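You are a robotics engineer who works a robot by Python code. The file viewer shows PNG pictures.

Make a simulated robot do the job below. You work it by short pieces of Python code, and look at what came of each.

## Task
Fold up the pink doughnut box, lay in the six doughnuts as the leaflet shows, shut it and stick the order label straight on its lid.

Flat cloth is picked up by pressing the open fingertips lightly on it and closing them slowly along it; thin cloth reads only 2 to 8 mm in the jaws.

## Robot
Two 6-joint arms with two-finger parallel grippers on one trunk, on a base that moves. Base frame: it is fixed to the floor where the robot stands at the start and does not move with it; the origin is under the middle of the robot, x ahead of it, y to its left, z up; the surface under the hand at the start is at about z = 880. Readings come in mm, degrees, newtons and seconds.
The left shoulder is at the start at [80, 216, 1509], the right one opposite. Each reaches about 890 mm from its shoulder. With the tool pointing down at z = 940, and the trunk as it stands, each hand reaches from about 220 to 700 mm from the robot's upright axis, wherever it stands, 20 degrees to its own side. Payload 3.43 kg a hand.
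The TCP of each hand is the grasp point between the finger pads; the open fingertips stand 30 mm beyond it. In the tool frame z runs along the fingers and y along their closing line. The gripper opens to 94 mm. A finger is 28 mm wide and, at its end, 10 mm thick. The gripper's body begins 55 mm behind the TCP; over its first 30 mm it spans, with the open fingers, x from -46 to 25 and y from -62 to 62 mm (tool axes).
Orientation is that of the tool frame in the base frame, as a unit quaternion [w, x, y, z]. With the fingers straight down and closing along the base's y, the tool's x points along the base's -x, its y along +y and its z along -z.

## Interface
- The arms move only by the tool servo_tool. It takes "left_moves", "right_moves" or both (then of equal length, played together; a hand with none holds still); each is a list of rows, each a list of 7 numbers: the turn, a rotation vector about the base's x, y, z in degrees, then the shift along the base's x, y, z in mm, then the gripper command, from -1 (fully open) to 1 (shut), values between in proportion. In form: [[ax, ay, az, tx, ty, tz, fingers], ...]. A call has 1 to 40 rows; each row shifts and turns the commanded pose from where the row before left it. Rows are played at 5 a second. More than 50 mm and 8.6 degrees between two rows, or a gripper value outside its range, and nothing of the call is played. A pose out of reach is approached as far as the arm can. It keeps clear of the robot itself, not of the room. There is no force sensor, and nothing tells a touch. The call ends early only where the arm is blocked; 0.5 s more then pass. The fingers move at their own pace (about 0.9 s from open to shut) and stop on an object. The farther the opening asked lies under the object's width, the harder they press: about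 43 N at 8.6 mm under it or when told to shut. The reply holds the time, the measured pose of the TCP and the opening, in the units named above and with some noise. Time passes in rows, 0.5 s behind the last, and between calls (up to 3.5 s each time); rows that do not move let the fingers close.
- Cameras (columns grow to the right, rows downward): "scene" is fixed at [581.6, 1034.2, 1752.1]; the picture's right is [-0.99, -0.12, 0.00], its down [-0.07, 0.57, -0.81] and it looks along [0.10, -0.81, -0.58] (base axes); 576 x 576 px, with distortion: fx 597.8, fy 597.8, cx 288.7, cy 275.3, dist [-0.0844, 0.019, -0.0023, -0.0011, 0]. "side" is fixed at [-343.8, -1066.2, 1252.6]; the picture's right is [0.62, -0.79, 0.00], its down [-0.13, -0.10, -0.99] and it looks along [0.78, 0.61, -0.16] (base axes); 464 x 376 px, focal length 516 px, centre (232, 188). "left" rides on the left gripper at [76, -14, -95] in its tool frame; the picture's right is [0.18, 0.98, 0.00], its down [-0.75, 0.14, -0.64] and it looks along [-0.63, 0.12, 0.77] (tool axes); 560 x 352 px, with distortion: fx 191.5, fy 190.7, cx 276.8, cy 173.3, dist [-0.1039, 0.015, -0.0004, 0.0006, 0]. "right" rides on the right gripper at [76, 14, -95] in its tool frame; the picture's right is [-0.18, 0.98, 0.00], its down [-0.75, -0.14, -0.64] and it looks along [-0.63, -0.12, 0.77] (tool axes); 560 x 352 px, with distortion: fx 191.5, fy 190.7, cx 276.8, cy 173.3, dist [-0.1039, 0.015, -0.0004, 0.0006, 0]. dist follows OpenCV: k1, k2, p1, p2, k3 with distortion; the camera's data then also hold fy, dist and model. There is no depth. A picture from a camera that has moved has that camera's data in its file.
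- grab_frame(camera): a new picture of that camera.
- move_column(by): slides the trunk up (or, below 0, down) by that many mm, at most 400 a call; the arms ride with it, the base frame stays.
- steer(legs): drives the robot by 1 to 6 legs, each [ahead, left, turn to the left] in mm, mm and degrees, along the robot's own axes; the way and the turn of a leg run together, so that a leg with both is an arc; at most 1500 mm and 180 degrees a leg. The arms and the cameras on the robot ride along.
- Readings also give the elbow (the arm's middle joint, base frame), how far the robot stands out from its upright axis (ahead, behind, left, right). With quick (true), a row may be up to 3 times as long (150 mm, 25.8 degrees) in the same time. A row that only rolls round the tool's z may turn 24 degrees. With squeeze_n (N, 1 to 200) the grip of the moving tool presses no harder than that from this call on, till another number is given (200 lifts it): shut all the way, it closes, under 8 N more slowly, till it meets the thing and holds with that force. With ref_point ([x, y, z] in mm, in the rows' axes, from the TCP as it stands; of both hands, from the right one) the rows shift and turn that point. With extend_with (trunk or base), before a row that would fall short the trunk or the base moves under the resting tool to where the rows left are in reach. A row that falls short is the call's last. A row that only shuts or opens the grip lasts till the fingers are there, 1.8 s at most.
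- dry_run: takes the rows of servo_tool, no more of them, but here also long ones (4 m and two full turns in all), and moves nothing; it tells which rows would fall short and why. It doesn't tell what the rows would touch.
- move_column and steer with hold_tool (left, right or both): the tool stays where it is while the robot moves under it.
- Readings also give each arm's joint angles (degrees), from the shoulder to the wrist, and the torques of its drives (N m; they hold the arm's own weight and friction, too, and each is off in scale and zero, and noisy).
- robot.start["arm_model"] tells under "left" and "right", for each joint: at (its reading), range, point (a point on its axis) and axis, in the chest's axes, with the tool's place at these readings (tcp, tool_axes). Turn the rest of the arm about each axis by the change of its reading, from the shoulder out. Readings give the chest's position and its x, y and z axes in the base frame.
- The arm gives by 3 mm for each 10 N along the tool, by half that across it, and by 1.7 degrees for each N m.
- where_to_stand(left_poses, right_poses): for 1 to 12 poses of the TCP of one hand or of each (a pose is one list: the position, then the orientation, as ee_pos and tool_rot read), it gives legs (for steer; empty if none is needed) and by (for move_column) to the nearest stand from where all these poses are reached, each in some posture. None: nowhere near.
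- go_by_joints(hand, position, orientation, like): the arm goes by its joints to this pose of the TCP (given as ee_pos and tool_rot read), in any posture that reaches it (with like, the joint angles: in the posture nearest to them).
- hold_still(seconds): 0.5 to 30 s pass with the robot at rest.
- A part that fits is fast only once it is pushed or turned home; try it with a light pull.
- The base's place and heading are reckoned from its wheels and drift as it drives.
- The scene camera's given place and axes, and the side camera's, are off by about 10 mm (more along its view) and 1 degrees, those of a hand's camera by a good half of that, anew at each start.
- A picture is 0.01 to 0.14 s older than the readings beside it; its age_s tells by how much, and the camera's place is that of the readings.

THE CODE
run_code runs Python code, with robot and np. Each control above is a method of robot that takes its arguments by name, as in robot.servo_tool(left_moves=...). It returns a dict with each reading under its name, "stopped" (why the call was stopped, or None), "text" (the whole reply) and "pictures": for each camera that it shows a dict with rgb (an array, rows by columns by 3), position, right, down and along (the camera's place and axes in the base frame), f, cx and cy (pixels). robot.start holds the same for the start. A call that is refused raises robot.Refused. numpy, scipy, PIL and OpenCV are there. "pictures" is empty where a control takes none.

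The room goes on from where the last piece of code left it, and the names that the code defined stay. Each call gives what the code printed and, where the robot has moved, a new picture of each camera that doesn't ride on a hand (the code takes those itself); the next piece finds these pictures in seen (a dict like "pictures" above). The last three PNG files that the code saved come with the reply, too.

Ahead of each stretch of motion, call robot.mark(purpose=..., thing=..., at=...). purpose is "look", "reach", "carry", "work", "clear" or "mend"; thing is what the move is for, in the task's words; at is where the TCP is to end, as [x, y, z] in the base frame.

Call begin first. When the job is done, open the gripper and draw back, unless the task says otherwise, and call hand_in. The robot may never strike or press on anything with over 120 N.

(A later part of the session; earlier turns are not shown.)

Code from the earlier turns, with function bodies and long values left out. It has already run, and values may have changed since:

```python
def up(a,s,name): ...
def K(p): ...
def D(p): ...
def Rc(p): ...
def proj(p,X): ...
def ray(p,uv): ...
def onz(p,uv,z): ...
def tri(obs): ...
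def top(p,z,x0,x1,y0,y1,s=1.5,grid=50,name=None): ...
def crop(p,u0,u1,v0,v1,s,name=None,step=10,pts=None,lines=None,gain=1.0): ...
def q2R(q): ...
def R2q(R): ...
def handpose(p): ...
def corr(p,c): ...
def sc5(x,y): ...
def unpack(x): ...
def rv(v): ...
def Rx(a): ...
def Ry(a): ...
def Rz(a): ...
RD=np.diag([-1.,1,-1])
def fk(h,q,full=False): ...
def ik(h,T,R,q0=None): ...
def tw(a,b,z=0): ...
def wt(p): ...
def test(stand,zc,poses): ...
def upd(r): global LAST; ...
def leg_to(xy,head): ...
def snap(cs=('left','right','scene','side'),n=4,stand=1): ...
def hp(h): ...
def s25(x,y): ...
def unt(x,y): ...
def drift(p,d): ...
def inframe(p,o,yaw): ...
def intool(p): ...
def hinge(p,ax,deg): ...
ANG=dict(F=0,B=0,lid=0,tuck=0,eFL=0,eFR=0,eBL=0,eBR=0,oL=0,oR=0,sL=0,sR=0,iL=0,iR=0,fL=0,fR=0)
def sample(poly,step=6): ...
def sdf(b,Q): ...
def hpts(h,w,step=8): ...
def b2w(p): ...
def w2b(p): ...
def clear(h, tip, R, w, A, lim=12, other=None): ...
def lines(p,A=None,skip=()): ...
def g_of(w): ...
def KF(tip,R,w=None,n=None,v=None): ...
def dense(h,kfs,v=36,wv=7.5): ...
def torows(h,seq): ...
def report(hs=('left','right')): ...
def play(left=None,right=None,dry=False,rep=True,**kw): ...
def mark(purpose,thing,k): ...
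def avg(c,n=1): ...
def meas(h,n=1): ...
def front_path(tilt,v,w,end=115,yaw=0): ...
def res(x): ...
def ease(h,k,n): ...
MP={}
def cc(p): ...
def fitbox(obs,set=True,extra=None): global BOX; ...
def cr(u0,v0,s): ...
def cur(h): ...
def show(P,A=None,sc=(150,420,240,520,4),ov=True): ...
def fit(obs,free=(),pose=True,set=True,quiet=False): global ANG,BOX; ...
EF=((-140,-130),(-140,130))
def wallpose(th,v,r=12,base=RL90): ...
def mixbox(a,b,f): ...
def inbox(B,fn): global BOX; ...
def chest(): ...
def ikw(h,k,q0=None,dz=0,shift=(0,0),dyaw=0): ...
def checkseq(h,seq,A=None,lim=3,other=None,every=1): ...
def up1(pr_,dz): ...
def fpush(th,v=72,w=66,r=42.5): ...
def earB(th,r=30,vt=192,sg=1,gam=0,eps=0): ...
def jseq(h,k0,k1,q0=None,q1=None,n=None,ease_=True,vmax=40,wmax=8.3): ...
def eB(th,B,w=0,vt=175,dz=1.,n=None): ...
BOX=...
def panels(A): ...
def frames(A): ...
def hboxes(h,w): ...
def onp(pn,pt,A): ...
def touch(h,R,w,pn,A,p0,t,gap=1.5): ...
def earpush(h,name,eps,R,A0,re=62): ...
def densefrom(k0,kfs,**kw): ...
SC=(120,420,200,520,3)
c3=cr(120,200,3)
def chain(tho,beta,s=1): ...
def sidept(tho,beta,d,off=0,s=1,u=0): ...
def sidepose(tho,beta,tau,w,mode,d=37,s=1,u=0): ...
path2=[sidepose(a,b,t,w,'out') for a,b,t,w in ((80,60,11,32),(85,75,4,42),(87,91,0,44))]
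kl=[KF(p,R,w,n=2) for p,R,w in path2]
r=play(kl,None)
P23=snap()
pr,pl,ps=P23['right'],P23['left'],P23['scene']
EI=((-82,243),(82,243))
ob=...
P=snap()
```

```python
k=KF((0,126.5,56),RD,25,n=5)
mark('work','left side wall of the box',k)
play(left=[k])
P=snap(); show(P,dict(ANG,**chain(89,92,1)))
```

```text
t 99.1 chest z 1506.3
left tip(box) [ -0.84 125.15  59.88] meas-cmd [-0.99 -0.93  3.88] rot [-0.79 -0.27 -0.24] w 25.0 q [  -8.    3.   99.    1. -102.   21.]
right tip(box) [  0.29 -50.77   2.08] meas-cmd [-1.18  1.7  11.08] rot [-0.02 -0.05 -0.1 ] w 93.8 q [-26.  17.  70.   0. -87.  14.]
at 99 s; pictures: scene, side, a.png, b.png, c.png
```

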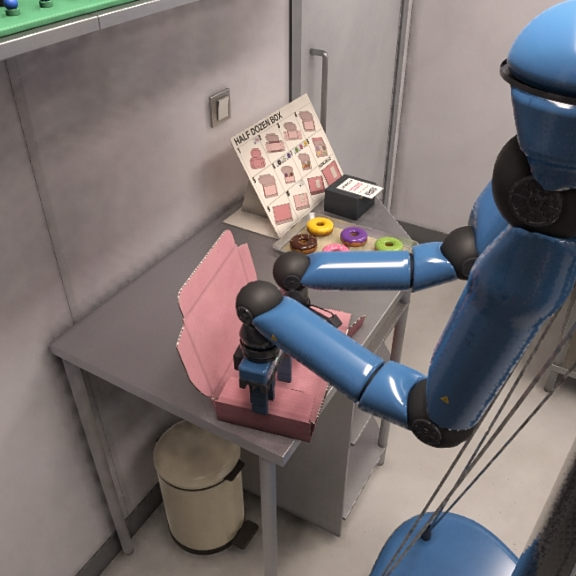

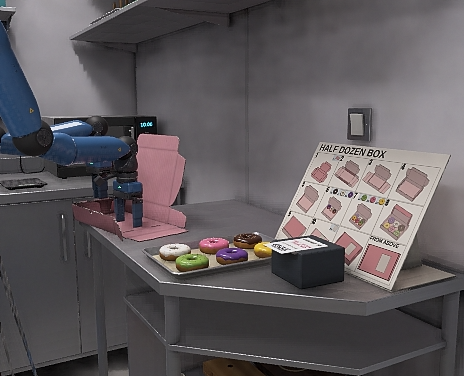

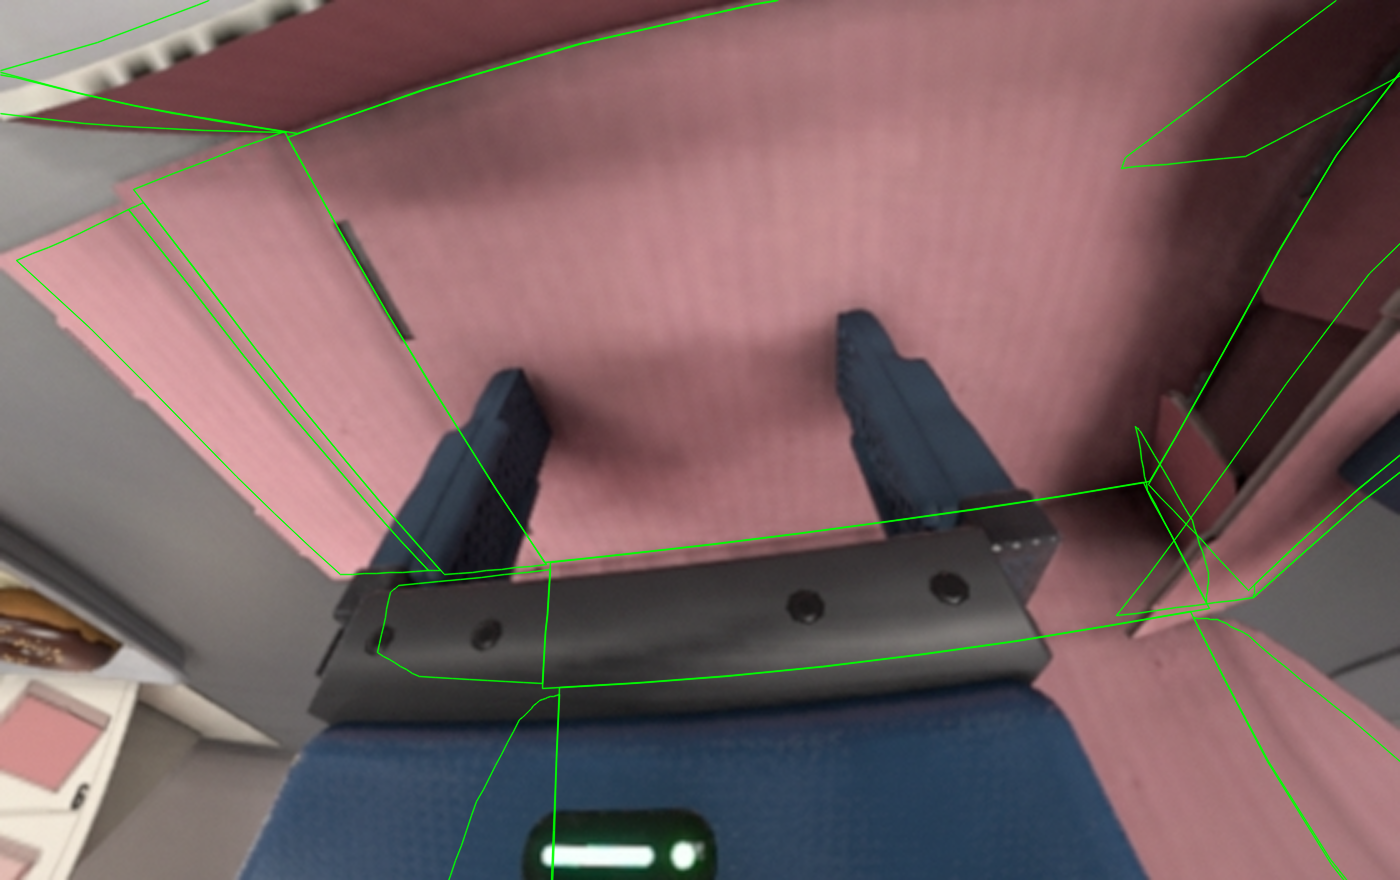

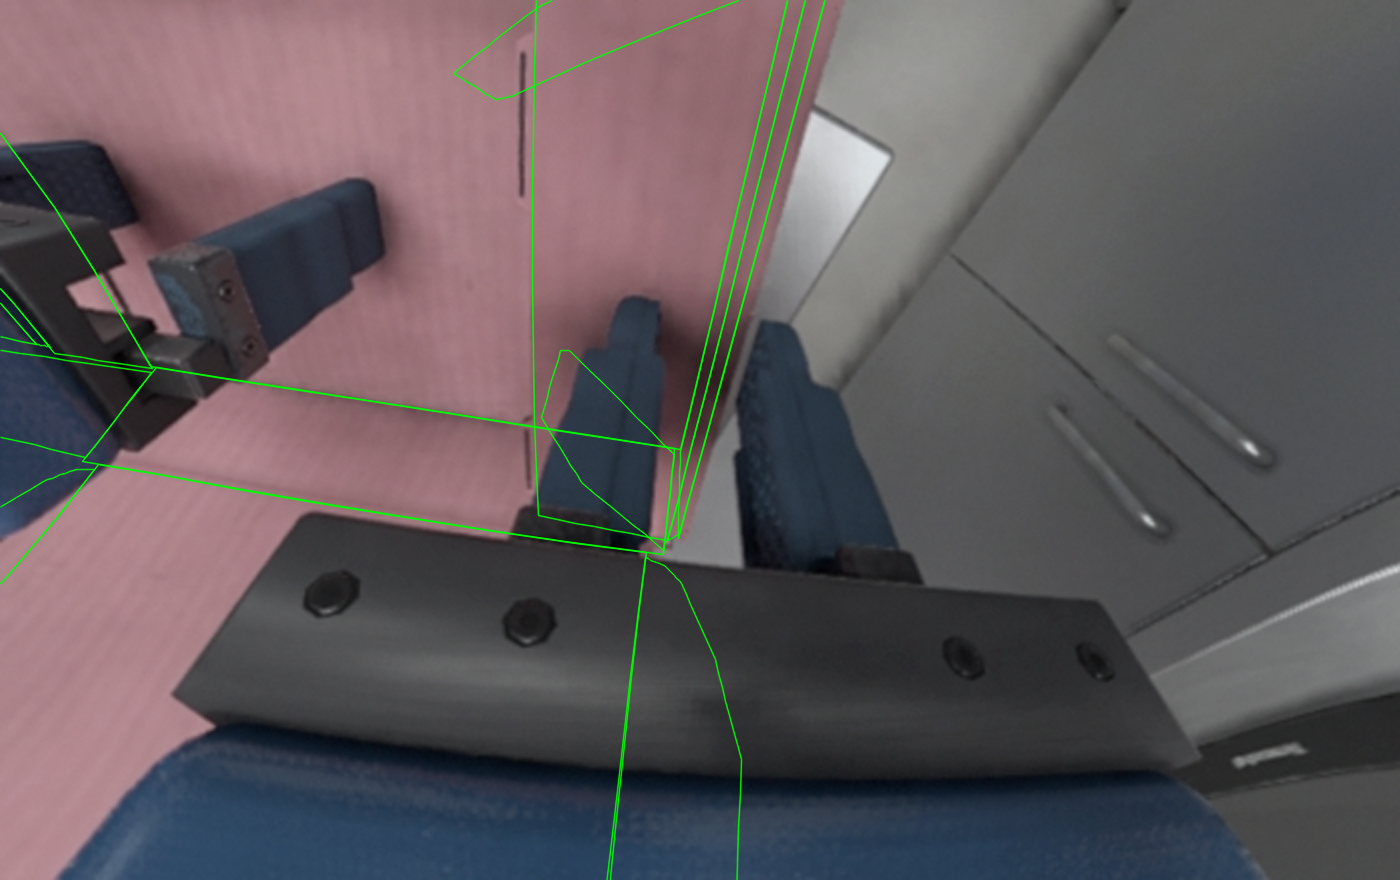

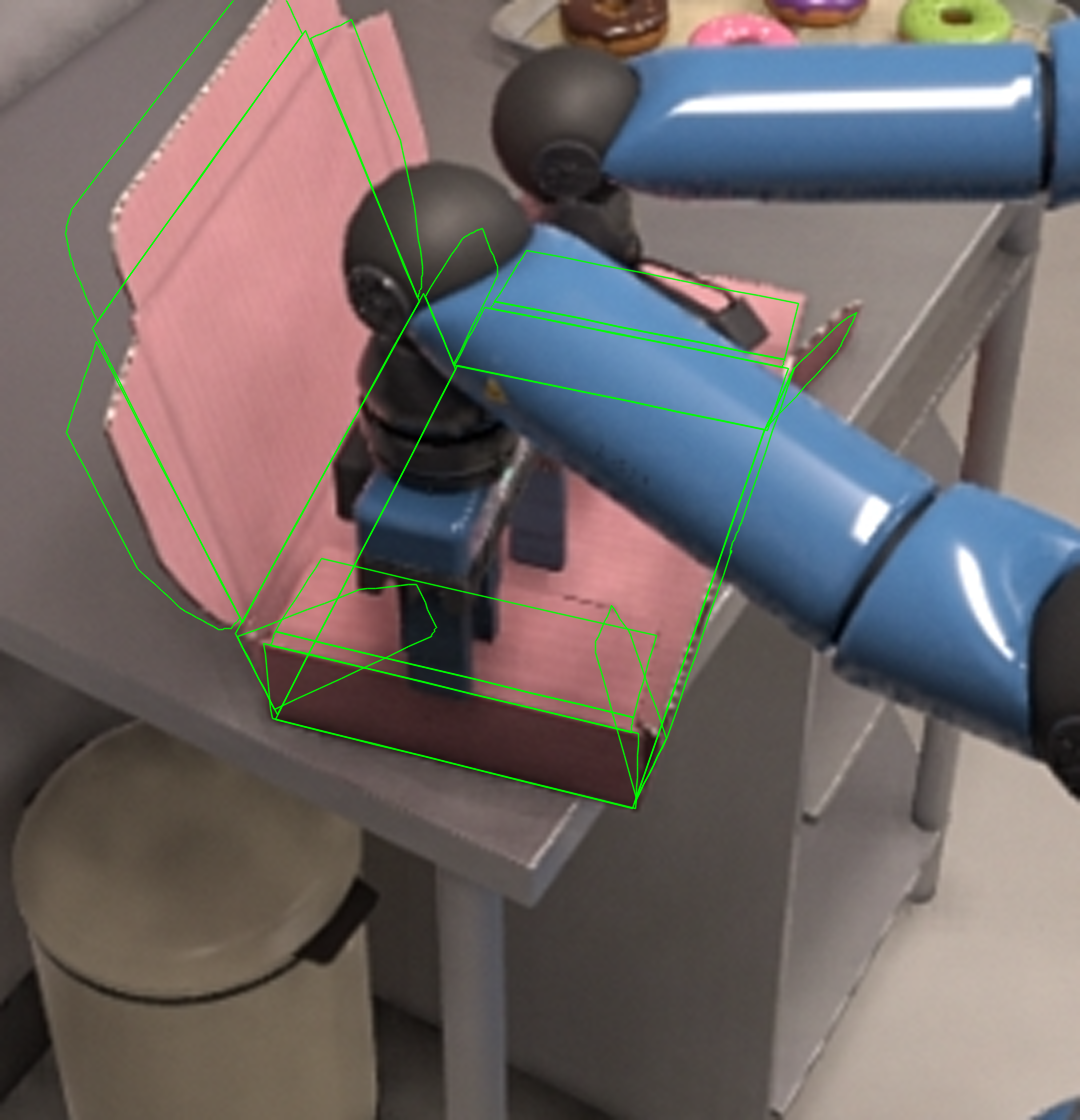

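```python
crop(P['right'],420,560,90,280,7,'a.png',step=10,gain=1.6)
print(MP, EF, EI)
for n in ('PAN','POLY','SHAPE'):
    if n in globals(): print(n, globals()[n])
```

```text
{'sLFf': (-64.5, 128), 'sLFb': (-28.8, 128), 'sLBf': (28.8, 128), 'sLBb': (64.5, 128), 'iLF': (-82, 243), 'iLB': (82, 243), 'bFL': (-89.7, 131.5), 'bBL': (89.7, 131.5), 'fL': (-140, 130.5), 'sRFf': (-64.5, -128), 'sRFb': (-28.8, -128), 'sRBf': (28.8, -128), 'sRBb': (64.5, -128), 'iRF': (-82, -243), 'iRB': (82, -243), 'bFR': (-89.7, -131.5), 'bBR': (89.7, -131.5), 'fR': (-140, -130.5), 'notch': (-130, 0)} ((-140, -130), (-140, 130)) ((-82, 243), (82, 243))
at 99 s; pictures: a.png
```

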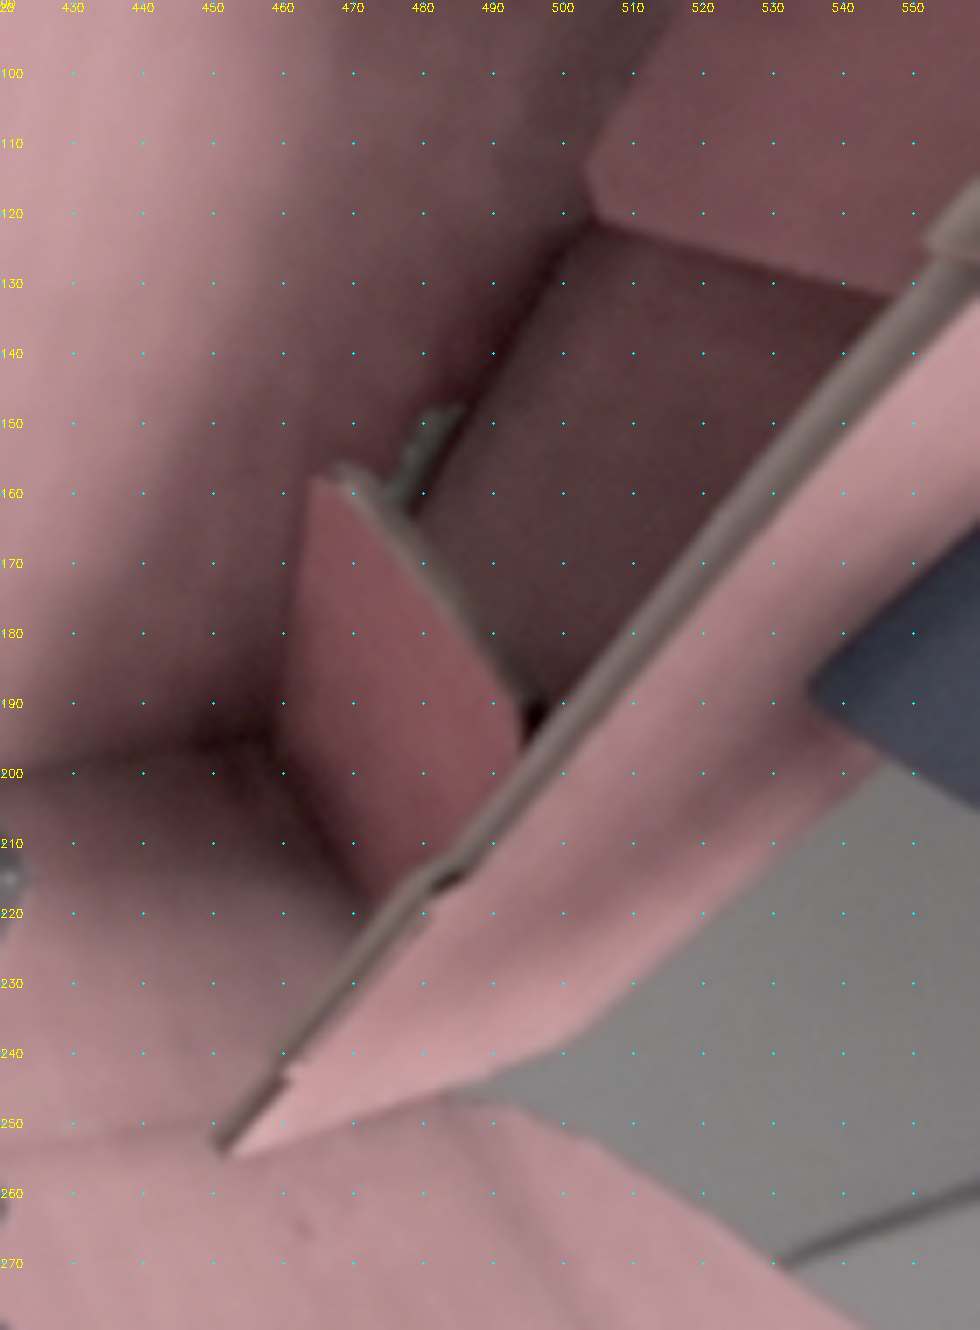

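```python
R_,L_,S_=P['right'],P['left'],P['scene']
def sc4(x,y): return (120+0*x+0,0)
SCx=lambda x,y:(150+(x+.5)/4-.5,240+(y+.5)/4-.5)
obs=[(R_,'iL','iLB',(451,253.5)),(R_,'iL',EI,(520,168)),(R_,'iL',EI,(545,135)),(R_,'eBL',(93,213),(466,157)),(R_,'eBL',(123,215),(496.5,194)),
(R_,'eFL',(-95,215),(505,121)),(R_,'eFL',(-91.5,211),(503,114)),
(S_,'oL',(89,186),SCx(264,645)),(S_,'oL',(-89,186),SCx(638,735)),(S_,'fL',(293,167),SCx(108,426)),(S_,'fR',(293,-167),SCx(387,14)),
(R_,'F',EF,s25(150,62)),(R_,'F',EF,s25(280,10))]
ANG.update(chain(89,85,1),eBL=105,eFL=90,B=78,F=83)
fit(obs,('oL','sL','eBL','eFL','B','F'),pose=False)
F=frames(ANG)
for n,p in (('oL',(0,186)),('sL',(0,192.5)),('iL',(0,243)),('eBL',(123,215)),('eBL',(134,190)),('eBL',(95,215)),('eFL',(-123,215)),('eFL',(-134,190))): print(n,p,(F[n]@np.array([*p,1.5,1]))[:3].round(1))
show(P)
```

```text
box table frame [  92.77 -161.24] 12.94 {'oL': 89.3, 'sL': 42.3, 'eBL': 117.5, 'eFL': 105.2, 'B': 76.3, 'F': 78.9} sd [0.  0.  0.  1.1 1.8 0.6 0.7 0.5 0.4]
  res [-0.1 -0.9  0.   0.9  0.9 -0.2 -2.4 -4.  -0.3  1.6  0.   1.4 -0.1 -0.7  0.1 -0.6 -1.   1.5 -0.9  0.6 -0.   0. ]
oL (0, 186) [  0.  132.5  53.4]
sL (0, 192.5) [  0.  128.5  57.5]
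iL (0, 243) [ 0.  78.9 62.3]
eBL (123, 215) [23.2 89.7 52.7]
eBL (134, 190) [ 47.4 101.3  58.1]
eBL (95, 215) [16.6 89.7 25.5]
eFL (-123, 215) [-14.1 106.6  50.9]
eFL (-134, 190) [-39.9 113.2  57.1]
at 99 s; pictures: a.png, b.png, c.png
```

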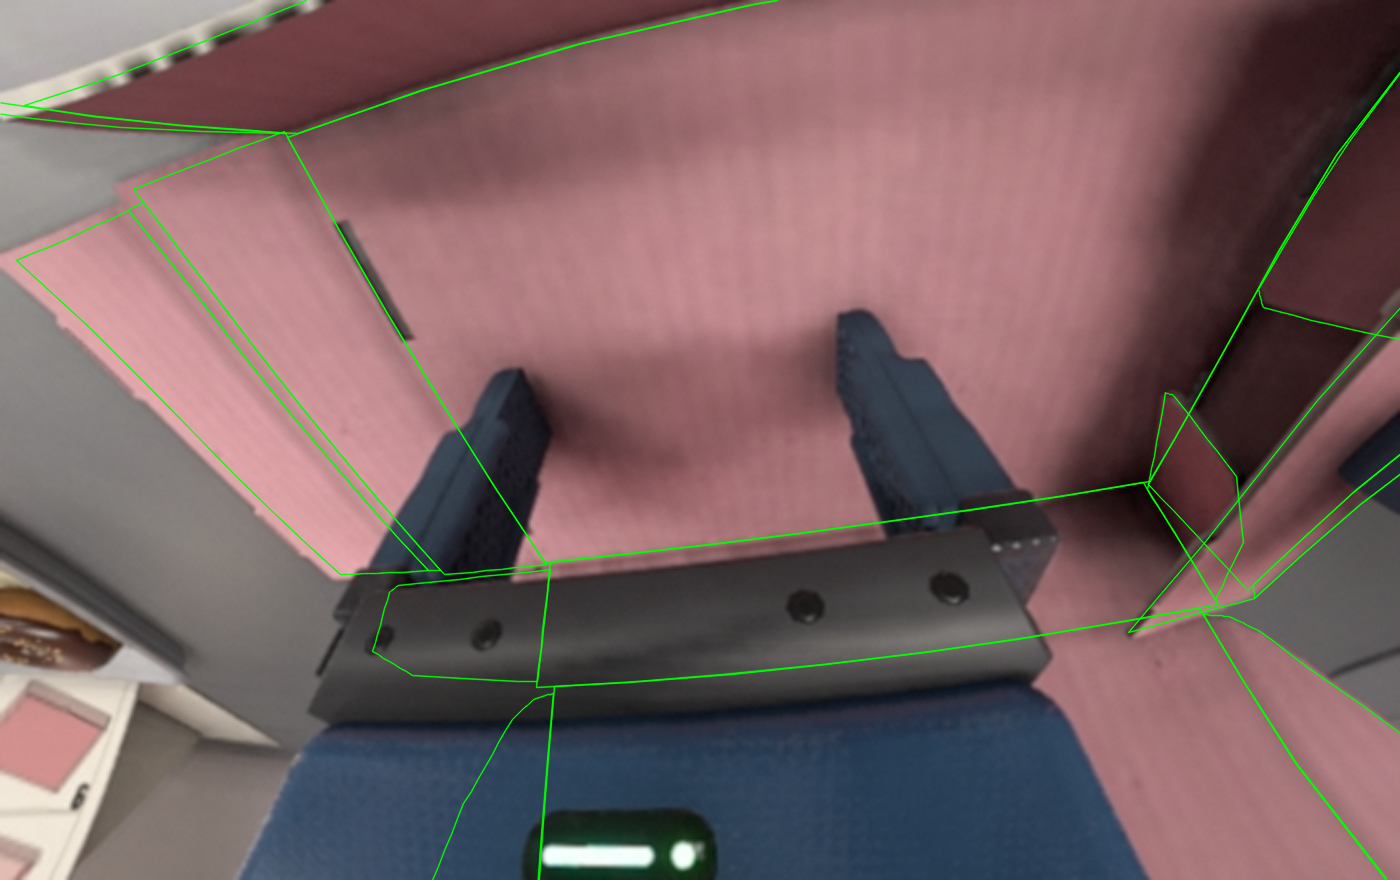

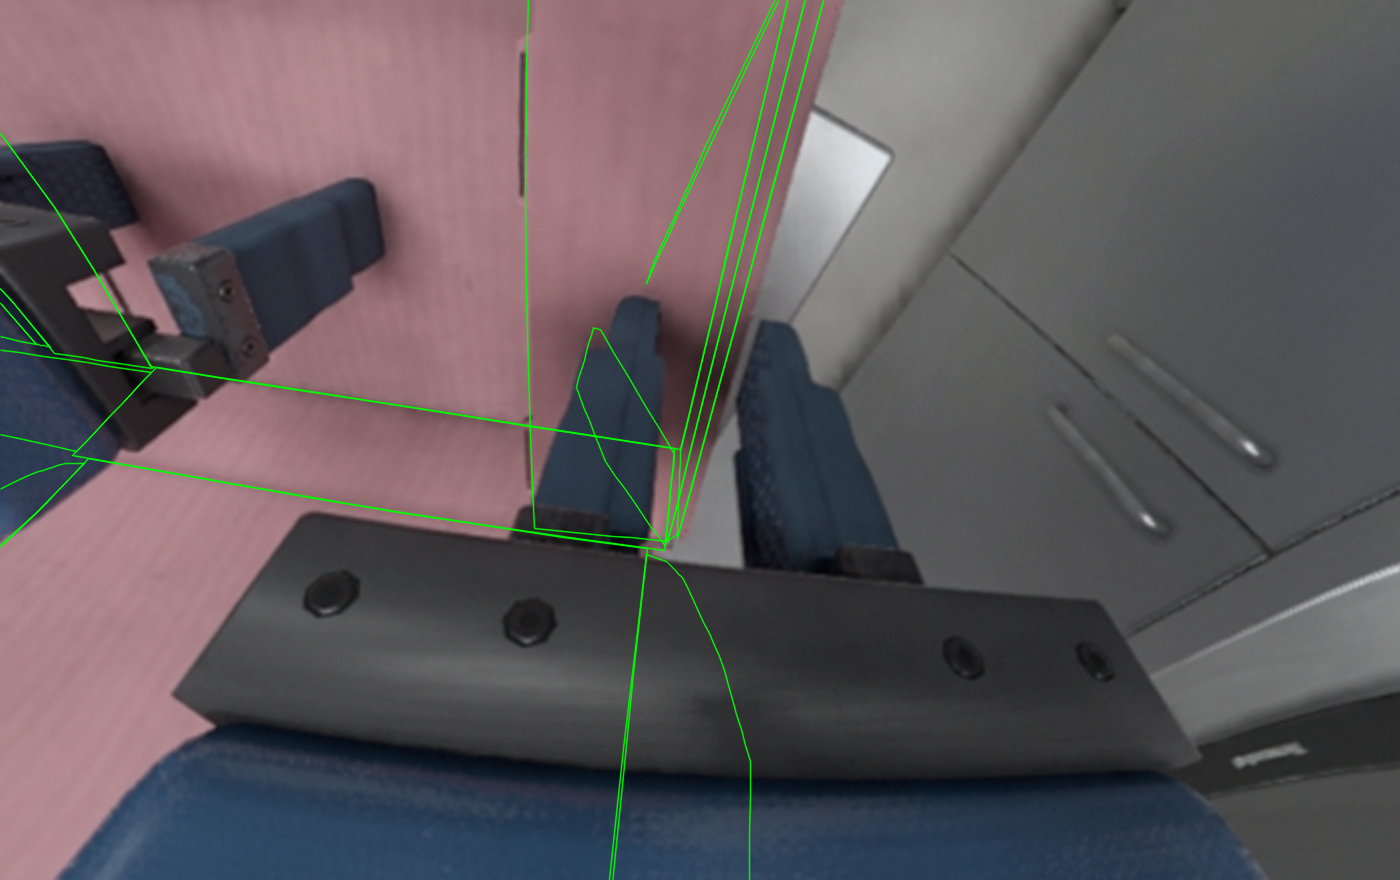

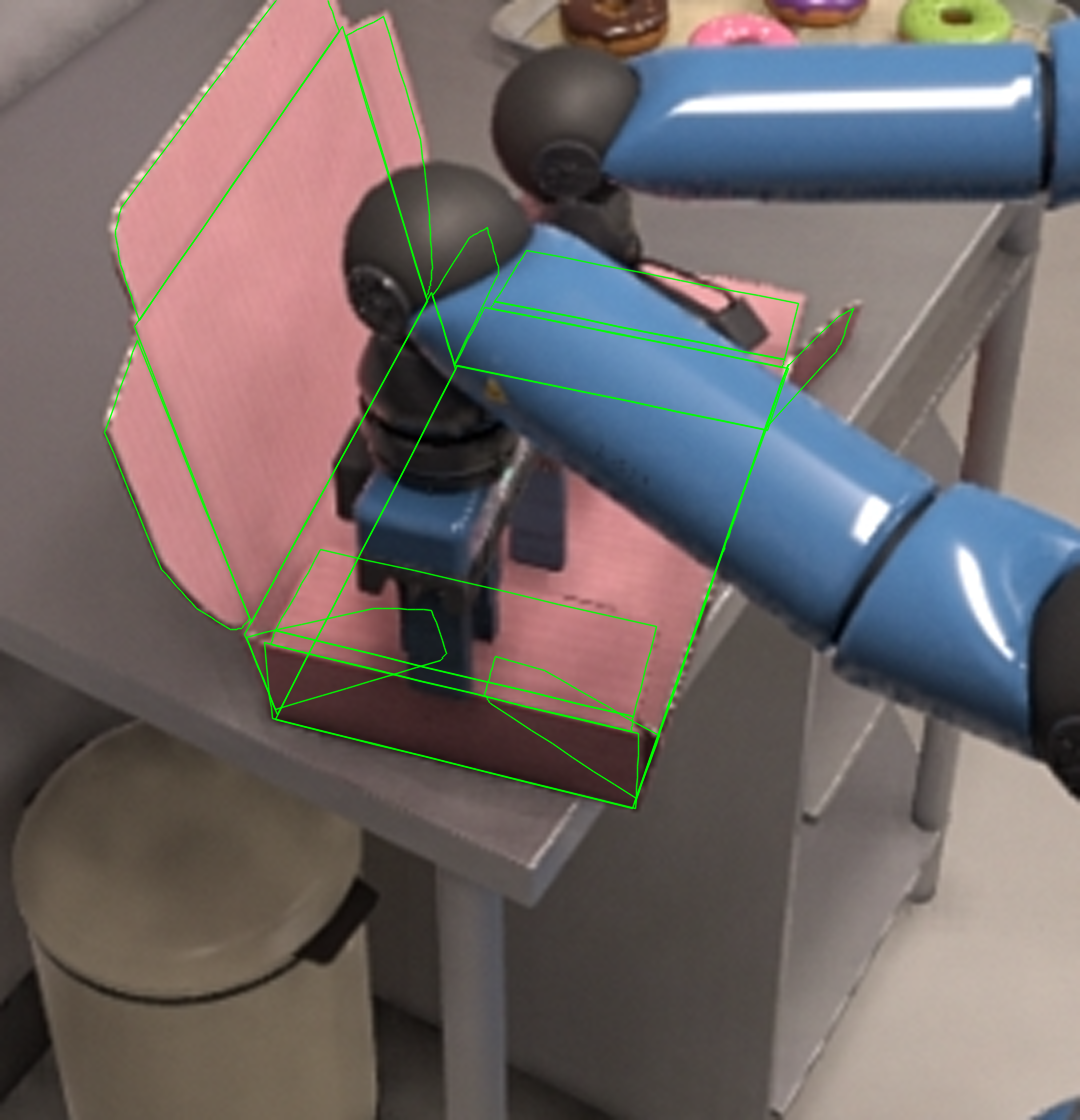

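```python
k1=KF((0,129,50),RD,25,n=2); k2=KF((0,130.5,43.5),RD,22,n=2)
mark('work','left side wall of the box',k2)
play(left=[k1,k2])
P=snap(); show(P,dict(ANG,oL=87,sL=66,iL=66,eBL=97,eFL=95,B=83,F=85))
```

```text
t 100.3 chest z 1507.0
left tip(box) [  0.04 126.85  50.79] meas-cmd [-0.05 -3.33  7.28] rot [-0.61 -0.17 -0.09] w 25.0 q [  -8.    3.   97.    1. -100.   20.]
right tip(box) [  0.34 -49.79   1.57] meas-cmd [-1.2   2.7  10.57] rot [-0.05 -0.19 -0.04] w 93.8 q [-26.  17.  70.  -0. -87.  14.]
at 100 s; pictures: scene, side, a.png, b.png, c.png
```

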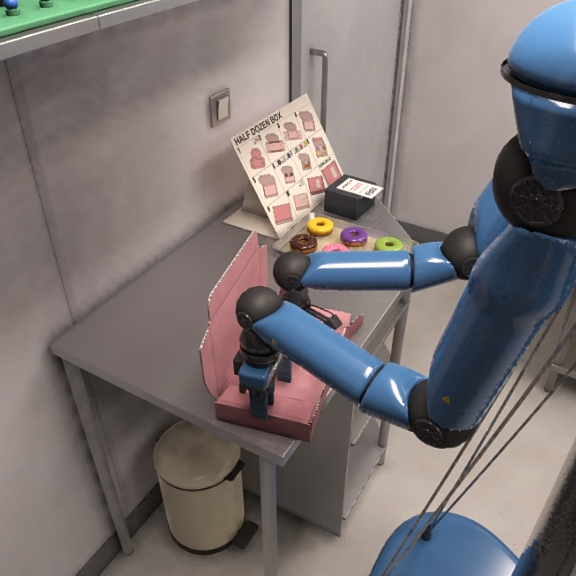

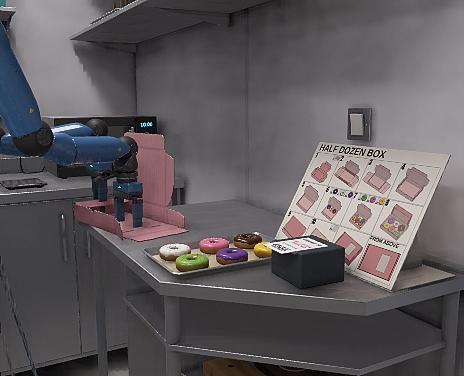

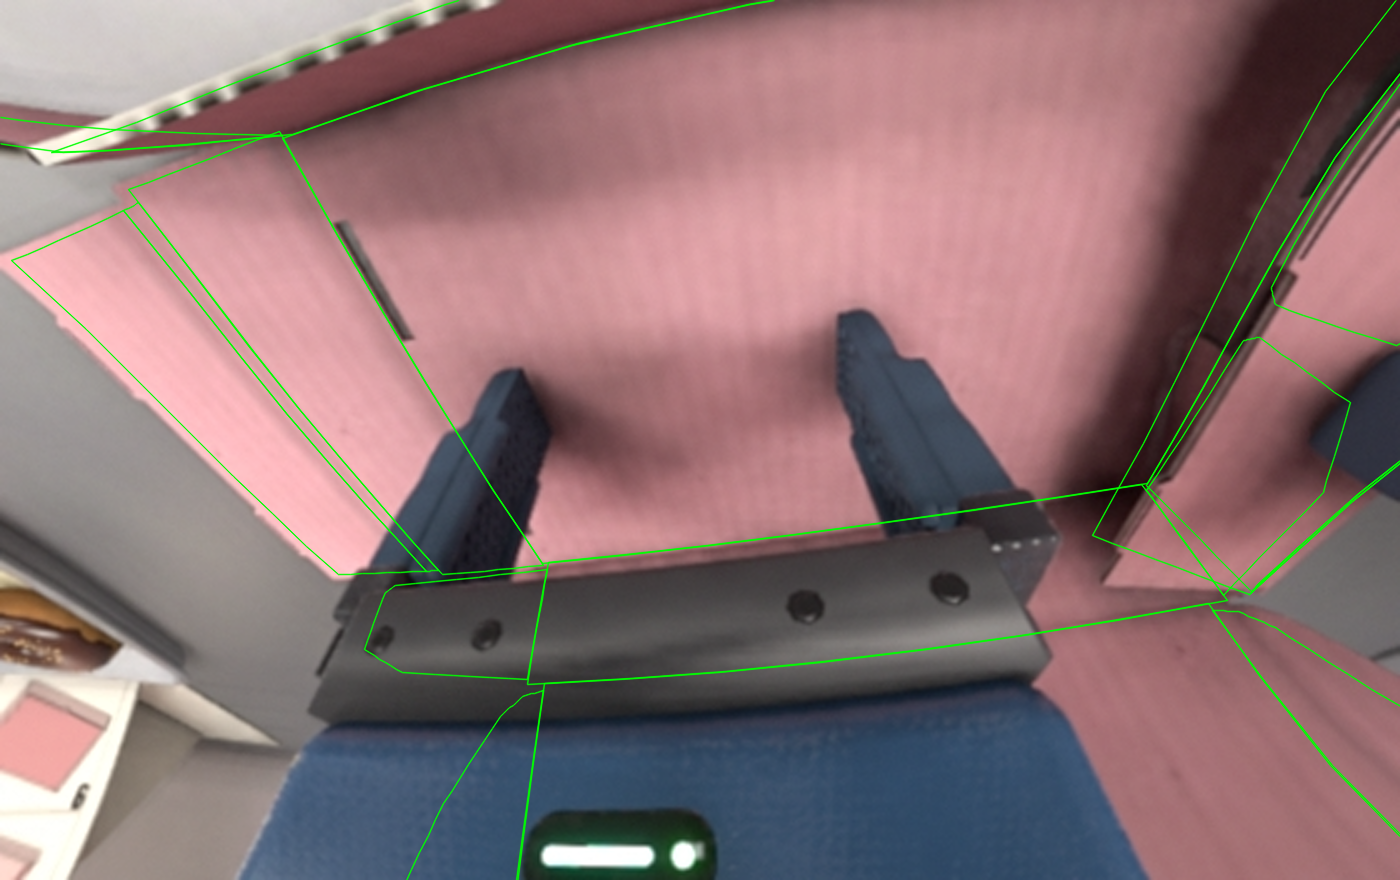

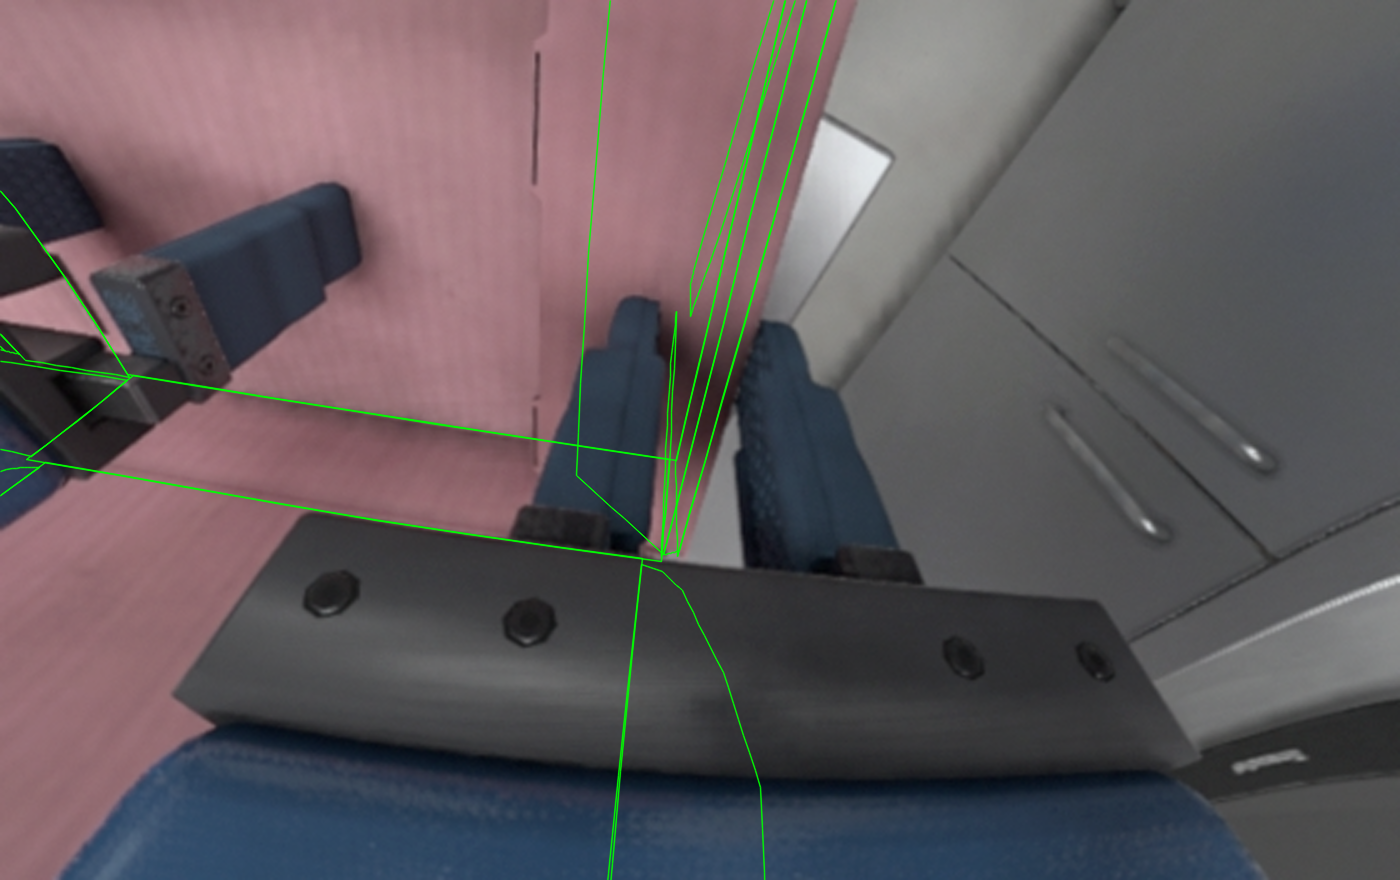

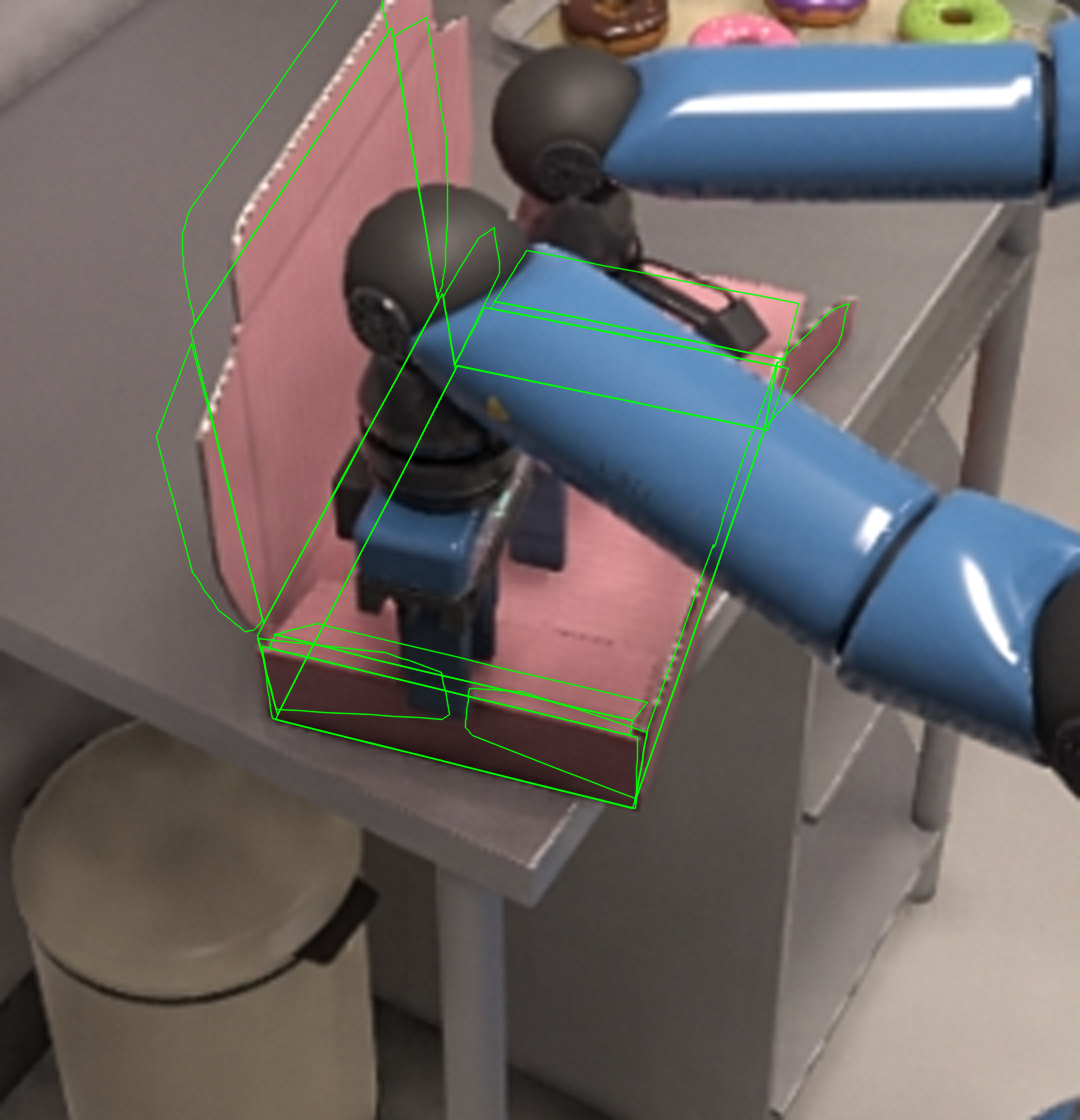

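```python
R_,L_,S_=P['right'],P['left'],P['scene']
crop(P['right'],420,560,60,250,7,'a.png',step=10,gain=2.2)
obs=[(R_,'iL','iLB',s25(1103,582)),(R_,'iL',EI,s25(1275,287)),(R_,'iL',EI,s25(1135,520)),(R_,'eBL',(93,213),s25(1182,327)),
(S_,'oL',(89,186),SCx(260,648)),(S_,'oL',(-89,186),SCx(637,738)),(S_,'fL',(293,167),SCx(199,437)),(S_,'fR',(293,-167),SCx(467,20)),
(R_,'F',EF,s25(200,95)),(R_,'F',EF,s25(420,20)),(L_,'iL',EI,s25(541,250)),(L_,'iL',EI,s25(547,15))]
ANG.update(chain(87,115,1),eBL=111,eFL=95,B=89,F=85)
fit(obs,('oL','sL','eBL','B','F'),pose=False)
F=frames(ANG)
for n,p in (('oL',(0,186)),('sL',(0,192.5)),('iL',(0,243)),('eBL',(123,215)),('eBL',(134,190)),('eBL',(95,215)),('eBL',(91.5,211))): print(n,p,(F[n]@np.array([*p,1.5,1]))[:3].round(1))
crop(P['right'],420,560,60,250,7,'b.png',step=0,gain=2.2,lines=lines(P['right'],None))
```

```text
box table frame [  92.77 -161.24] 12.94 {'oL': 87.7, 'sL': 51.0, 'eBL': 106.9, 'B': 89.0, 'F': 85.5} sd [0.  0.  0.  0.6 0.8 0.7 0.5 0.6]
  res [-1.9 -0.3  0.8  0.9  0.4  3.2  0.6 -0.8  0.1 -0.7  1.1  1.9 -0.4  0.3 -1.1  0.7  0.1  0.4]
oL (0, 186) [  0.  134.   53.4]
sL (0, 192.5) [  0.  129.5  56.8]
iL (0, 243) [ 0.  82.  42.5]
eBL (123, 215) [  7.1 104.3  37.3]
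eBL (134, 190) [ 31.2 111.5  47.9]
eBL (95, 215) [  6.6 104.3   9.3]
eBL (91.5, 211) [ 10.4 105.5   5.7]
at 100 s; pictures: a.png, b.png
```

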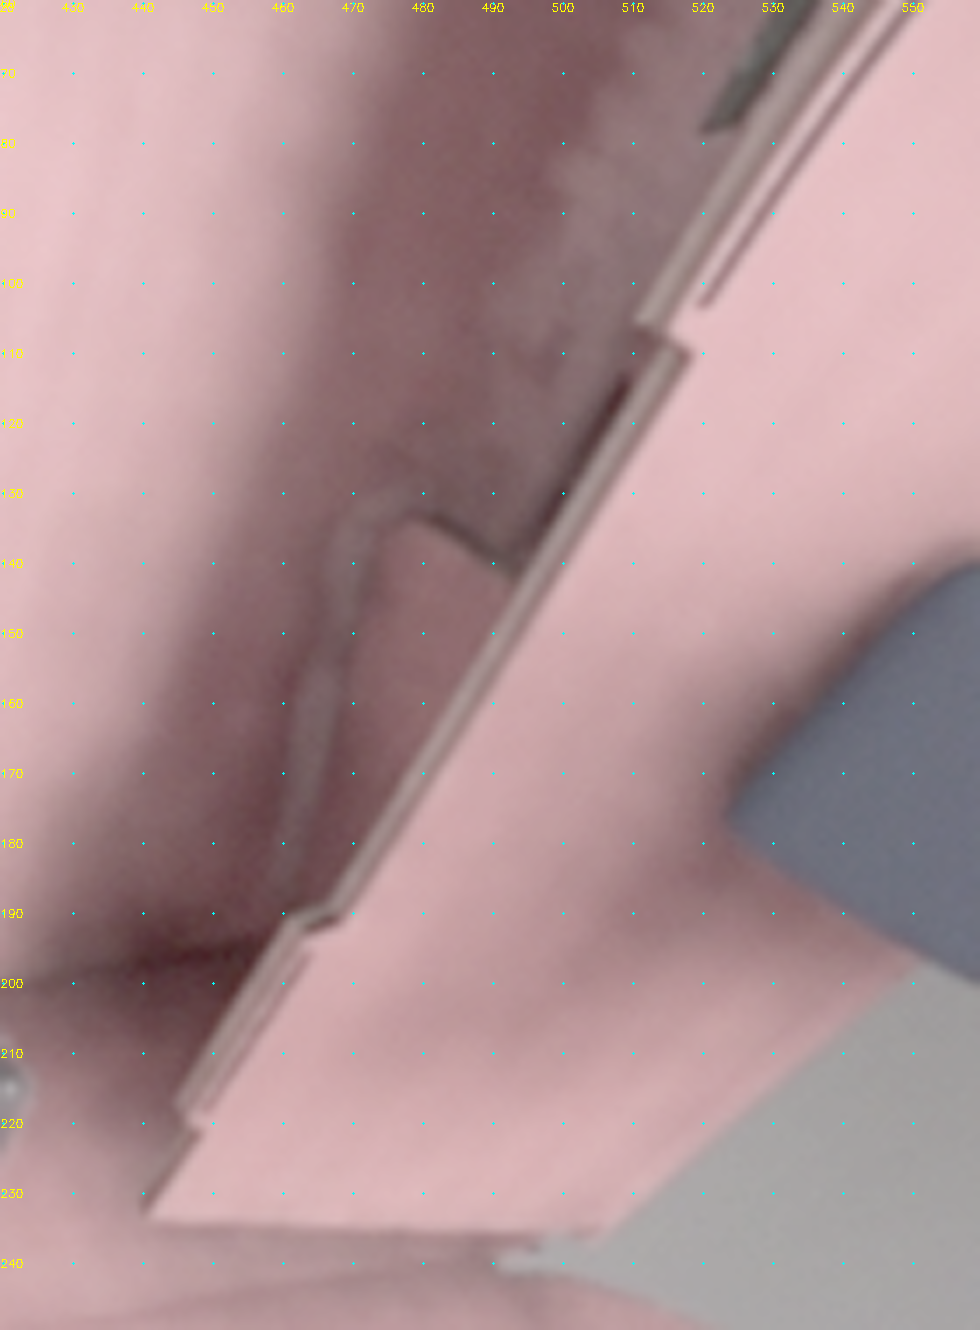

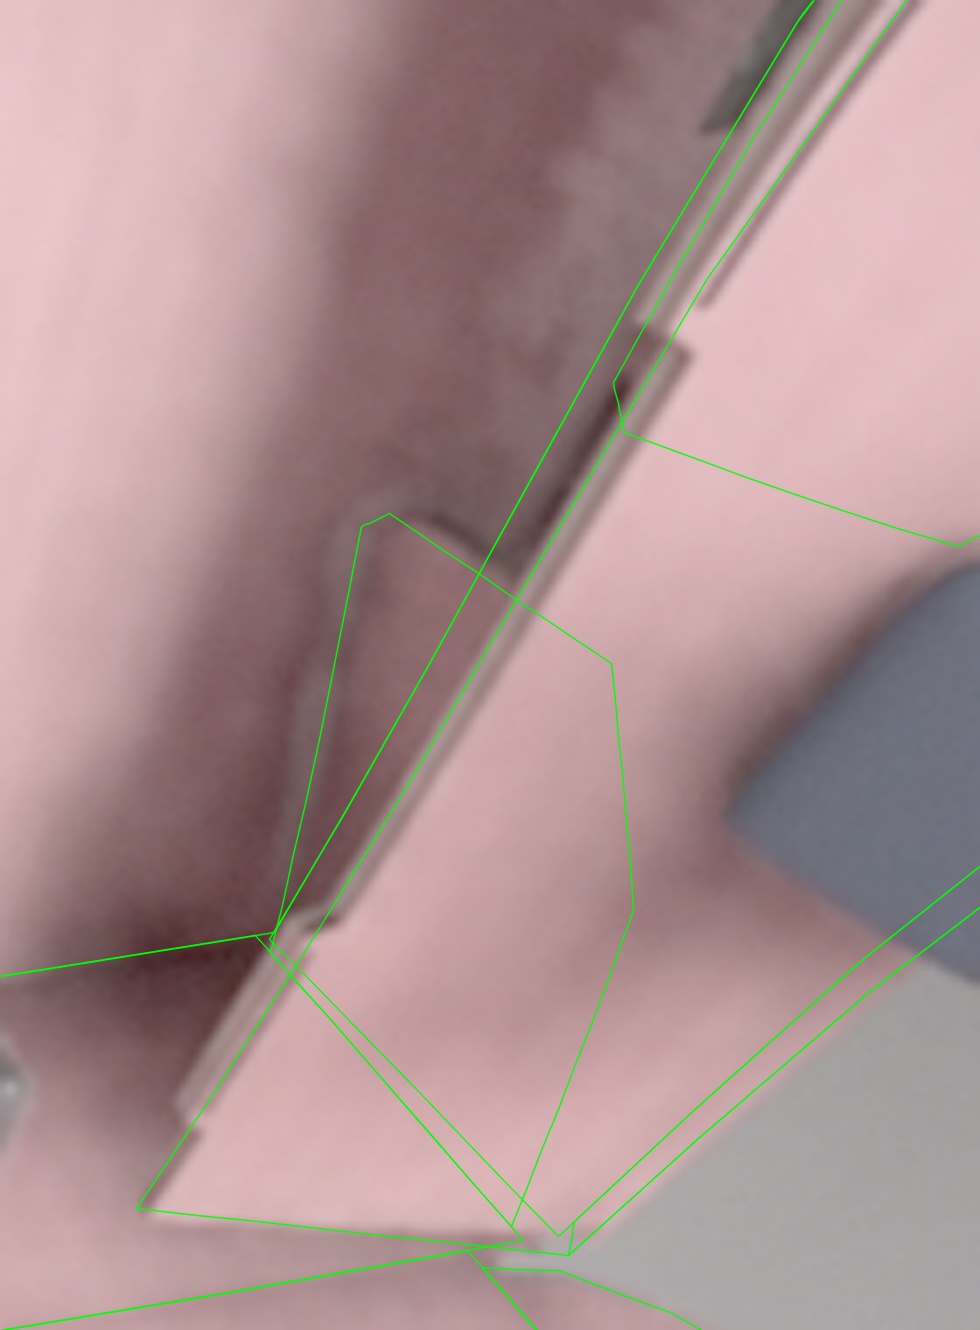

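```python
k1=KF((0,130.5,29),RD,21,n=4)
play(left=[k1])
P=snap(); show(P,dict(ANG,oL=88,sL=75,iL=75,eBL=95,eFL=92,B=88,F=86))
```

```text
t 101.6 chest z 1507.1
left tip(box) [ -0.2  126.7   46.58] meas-cmd [-0.45 -3.12 17.57] rot [-1.3  -0.49 -0.25] w 24.0 q [ -8.   3.  96.   1. -99.  20.]
right tip(box) [  0.66 -49.28   0.78] meas-cmd [-1.04  3.22  9.77] rot [-0.07 -0.49 -0.12] w 93.8 q [-26.  17.  70.  -0. -87.  14.]
at 102 s; pictures: scene, side, a.png, b.png, c.png
```

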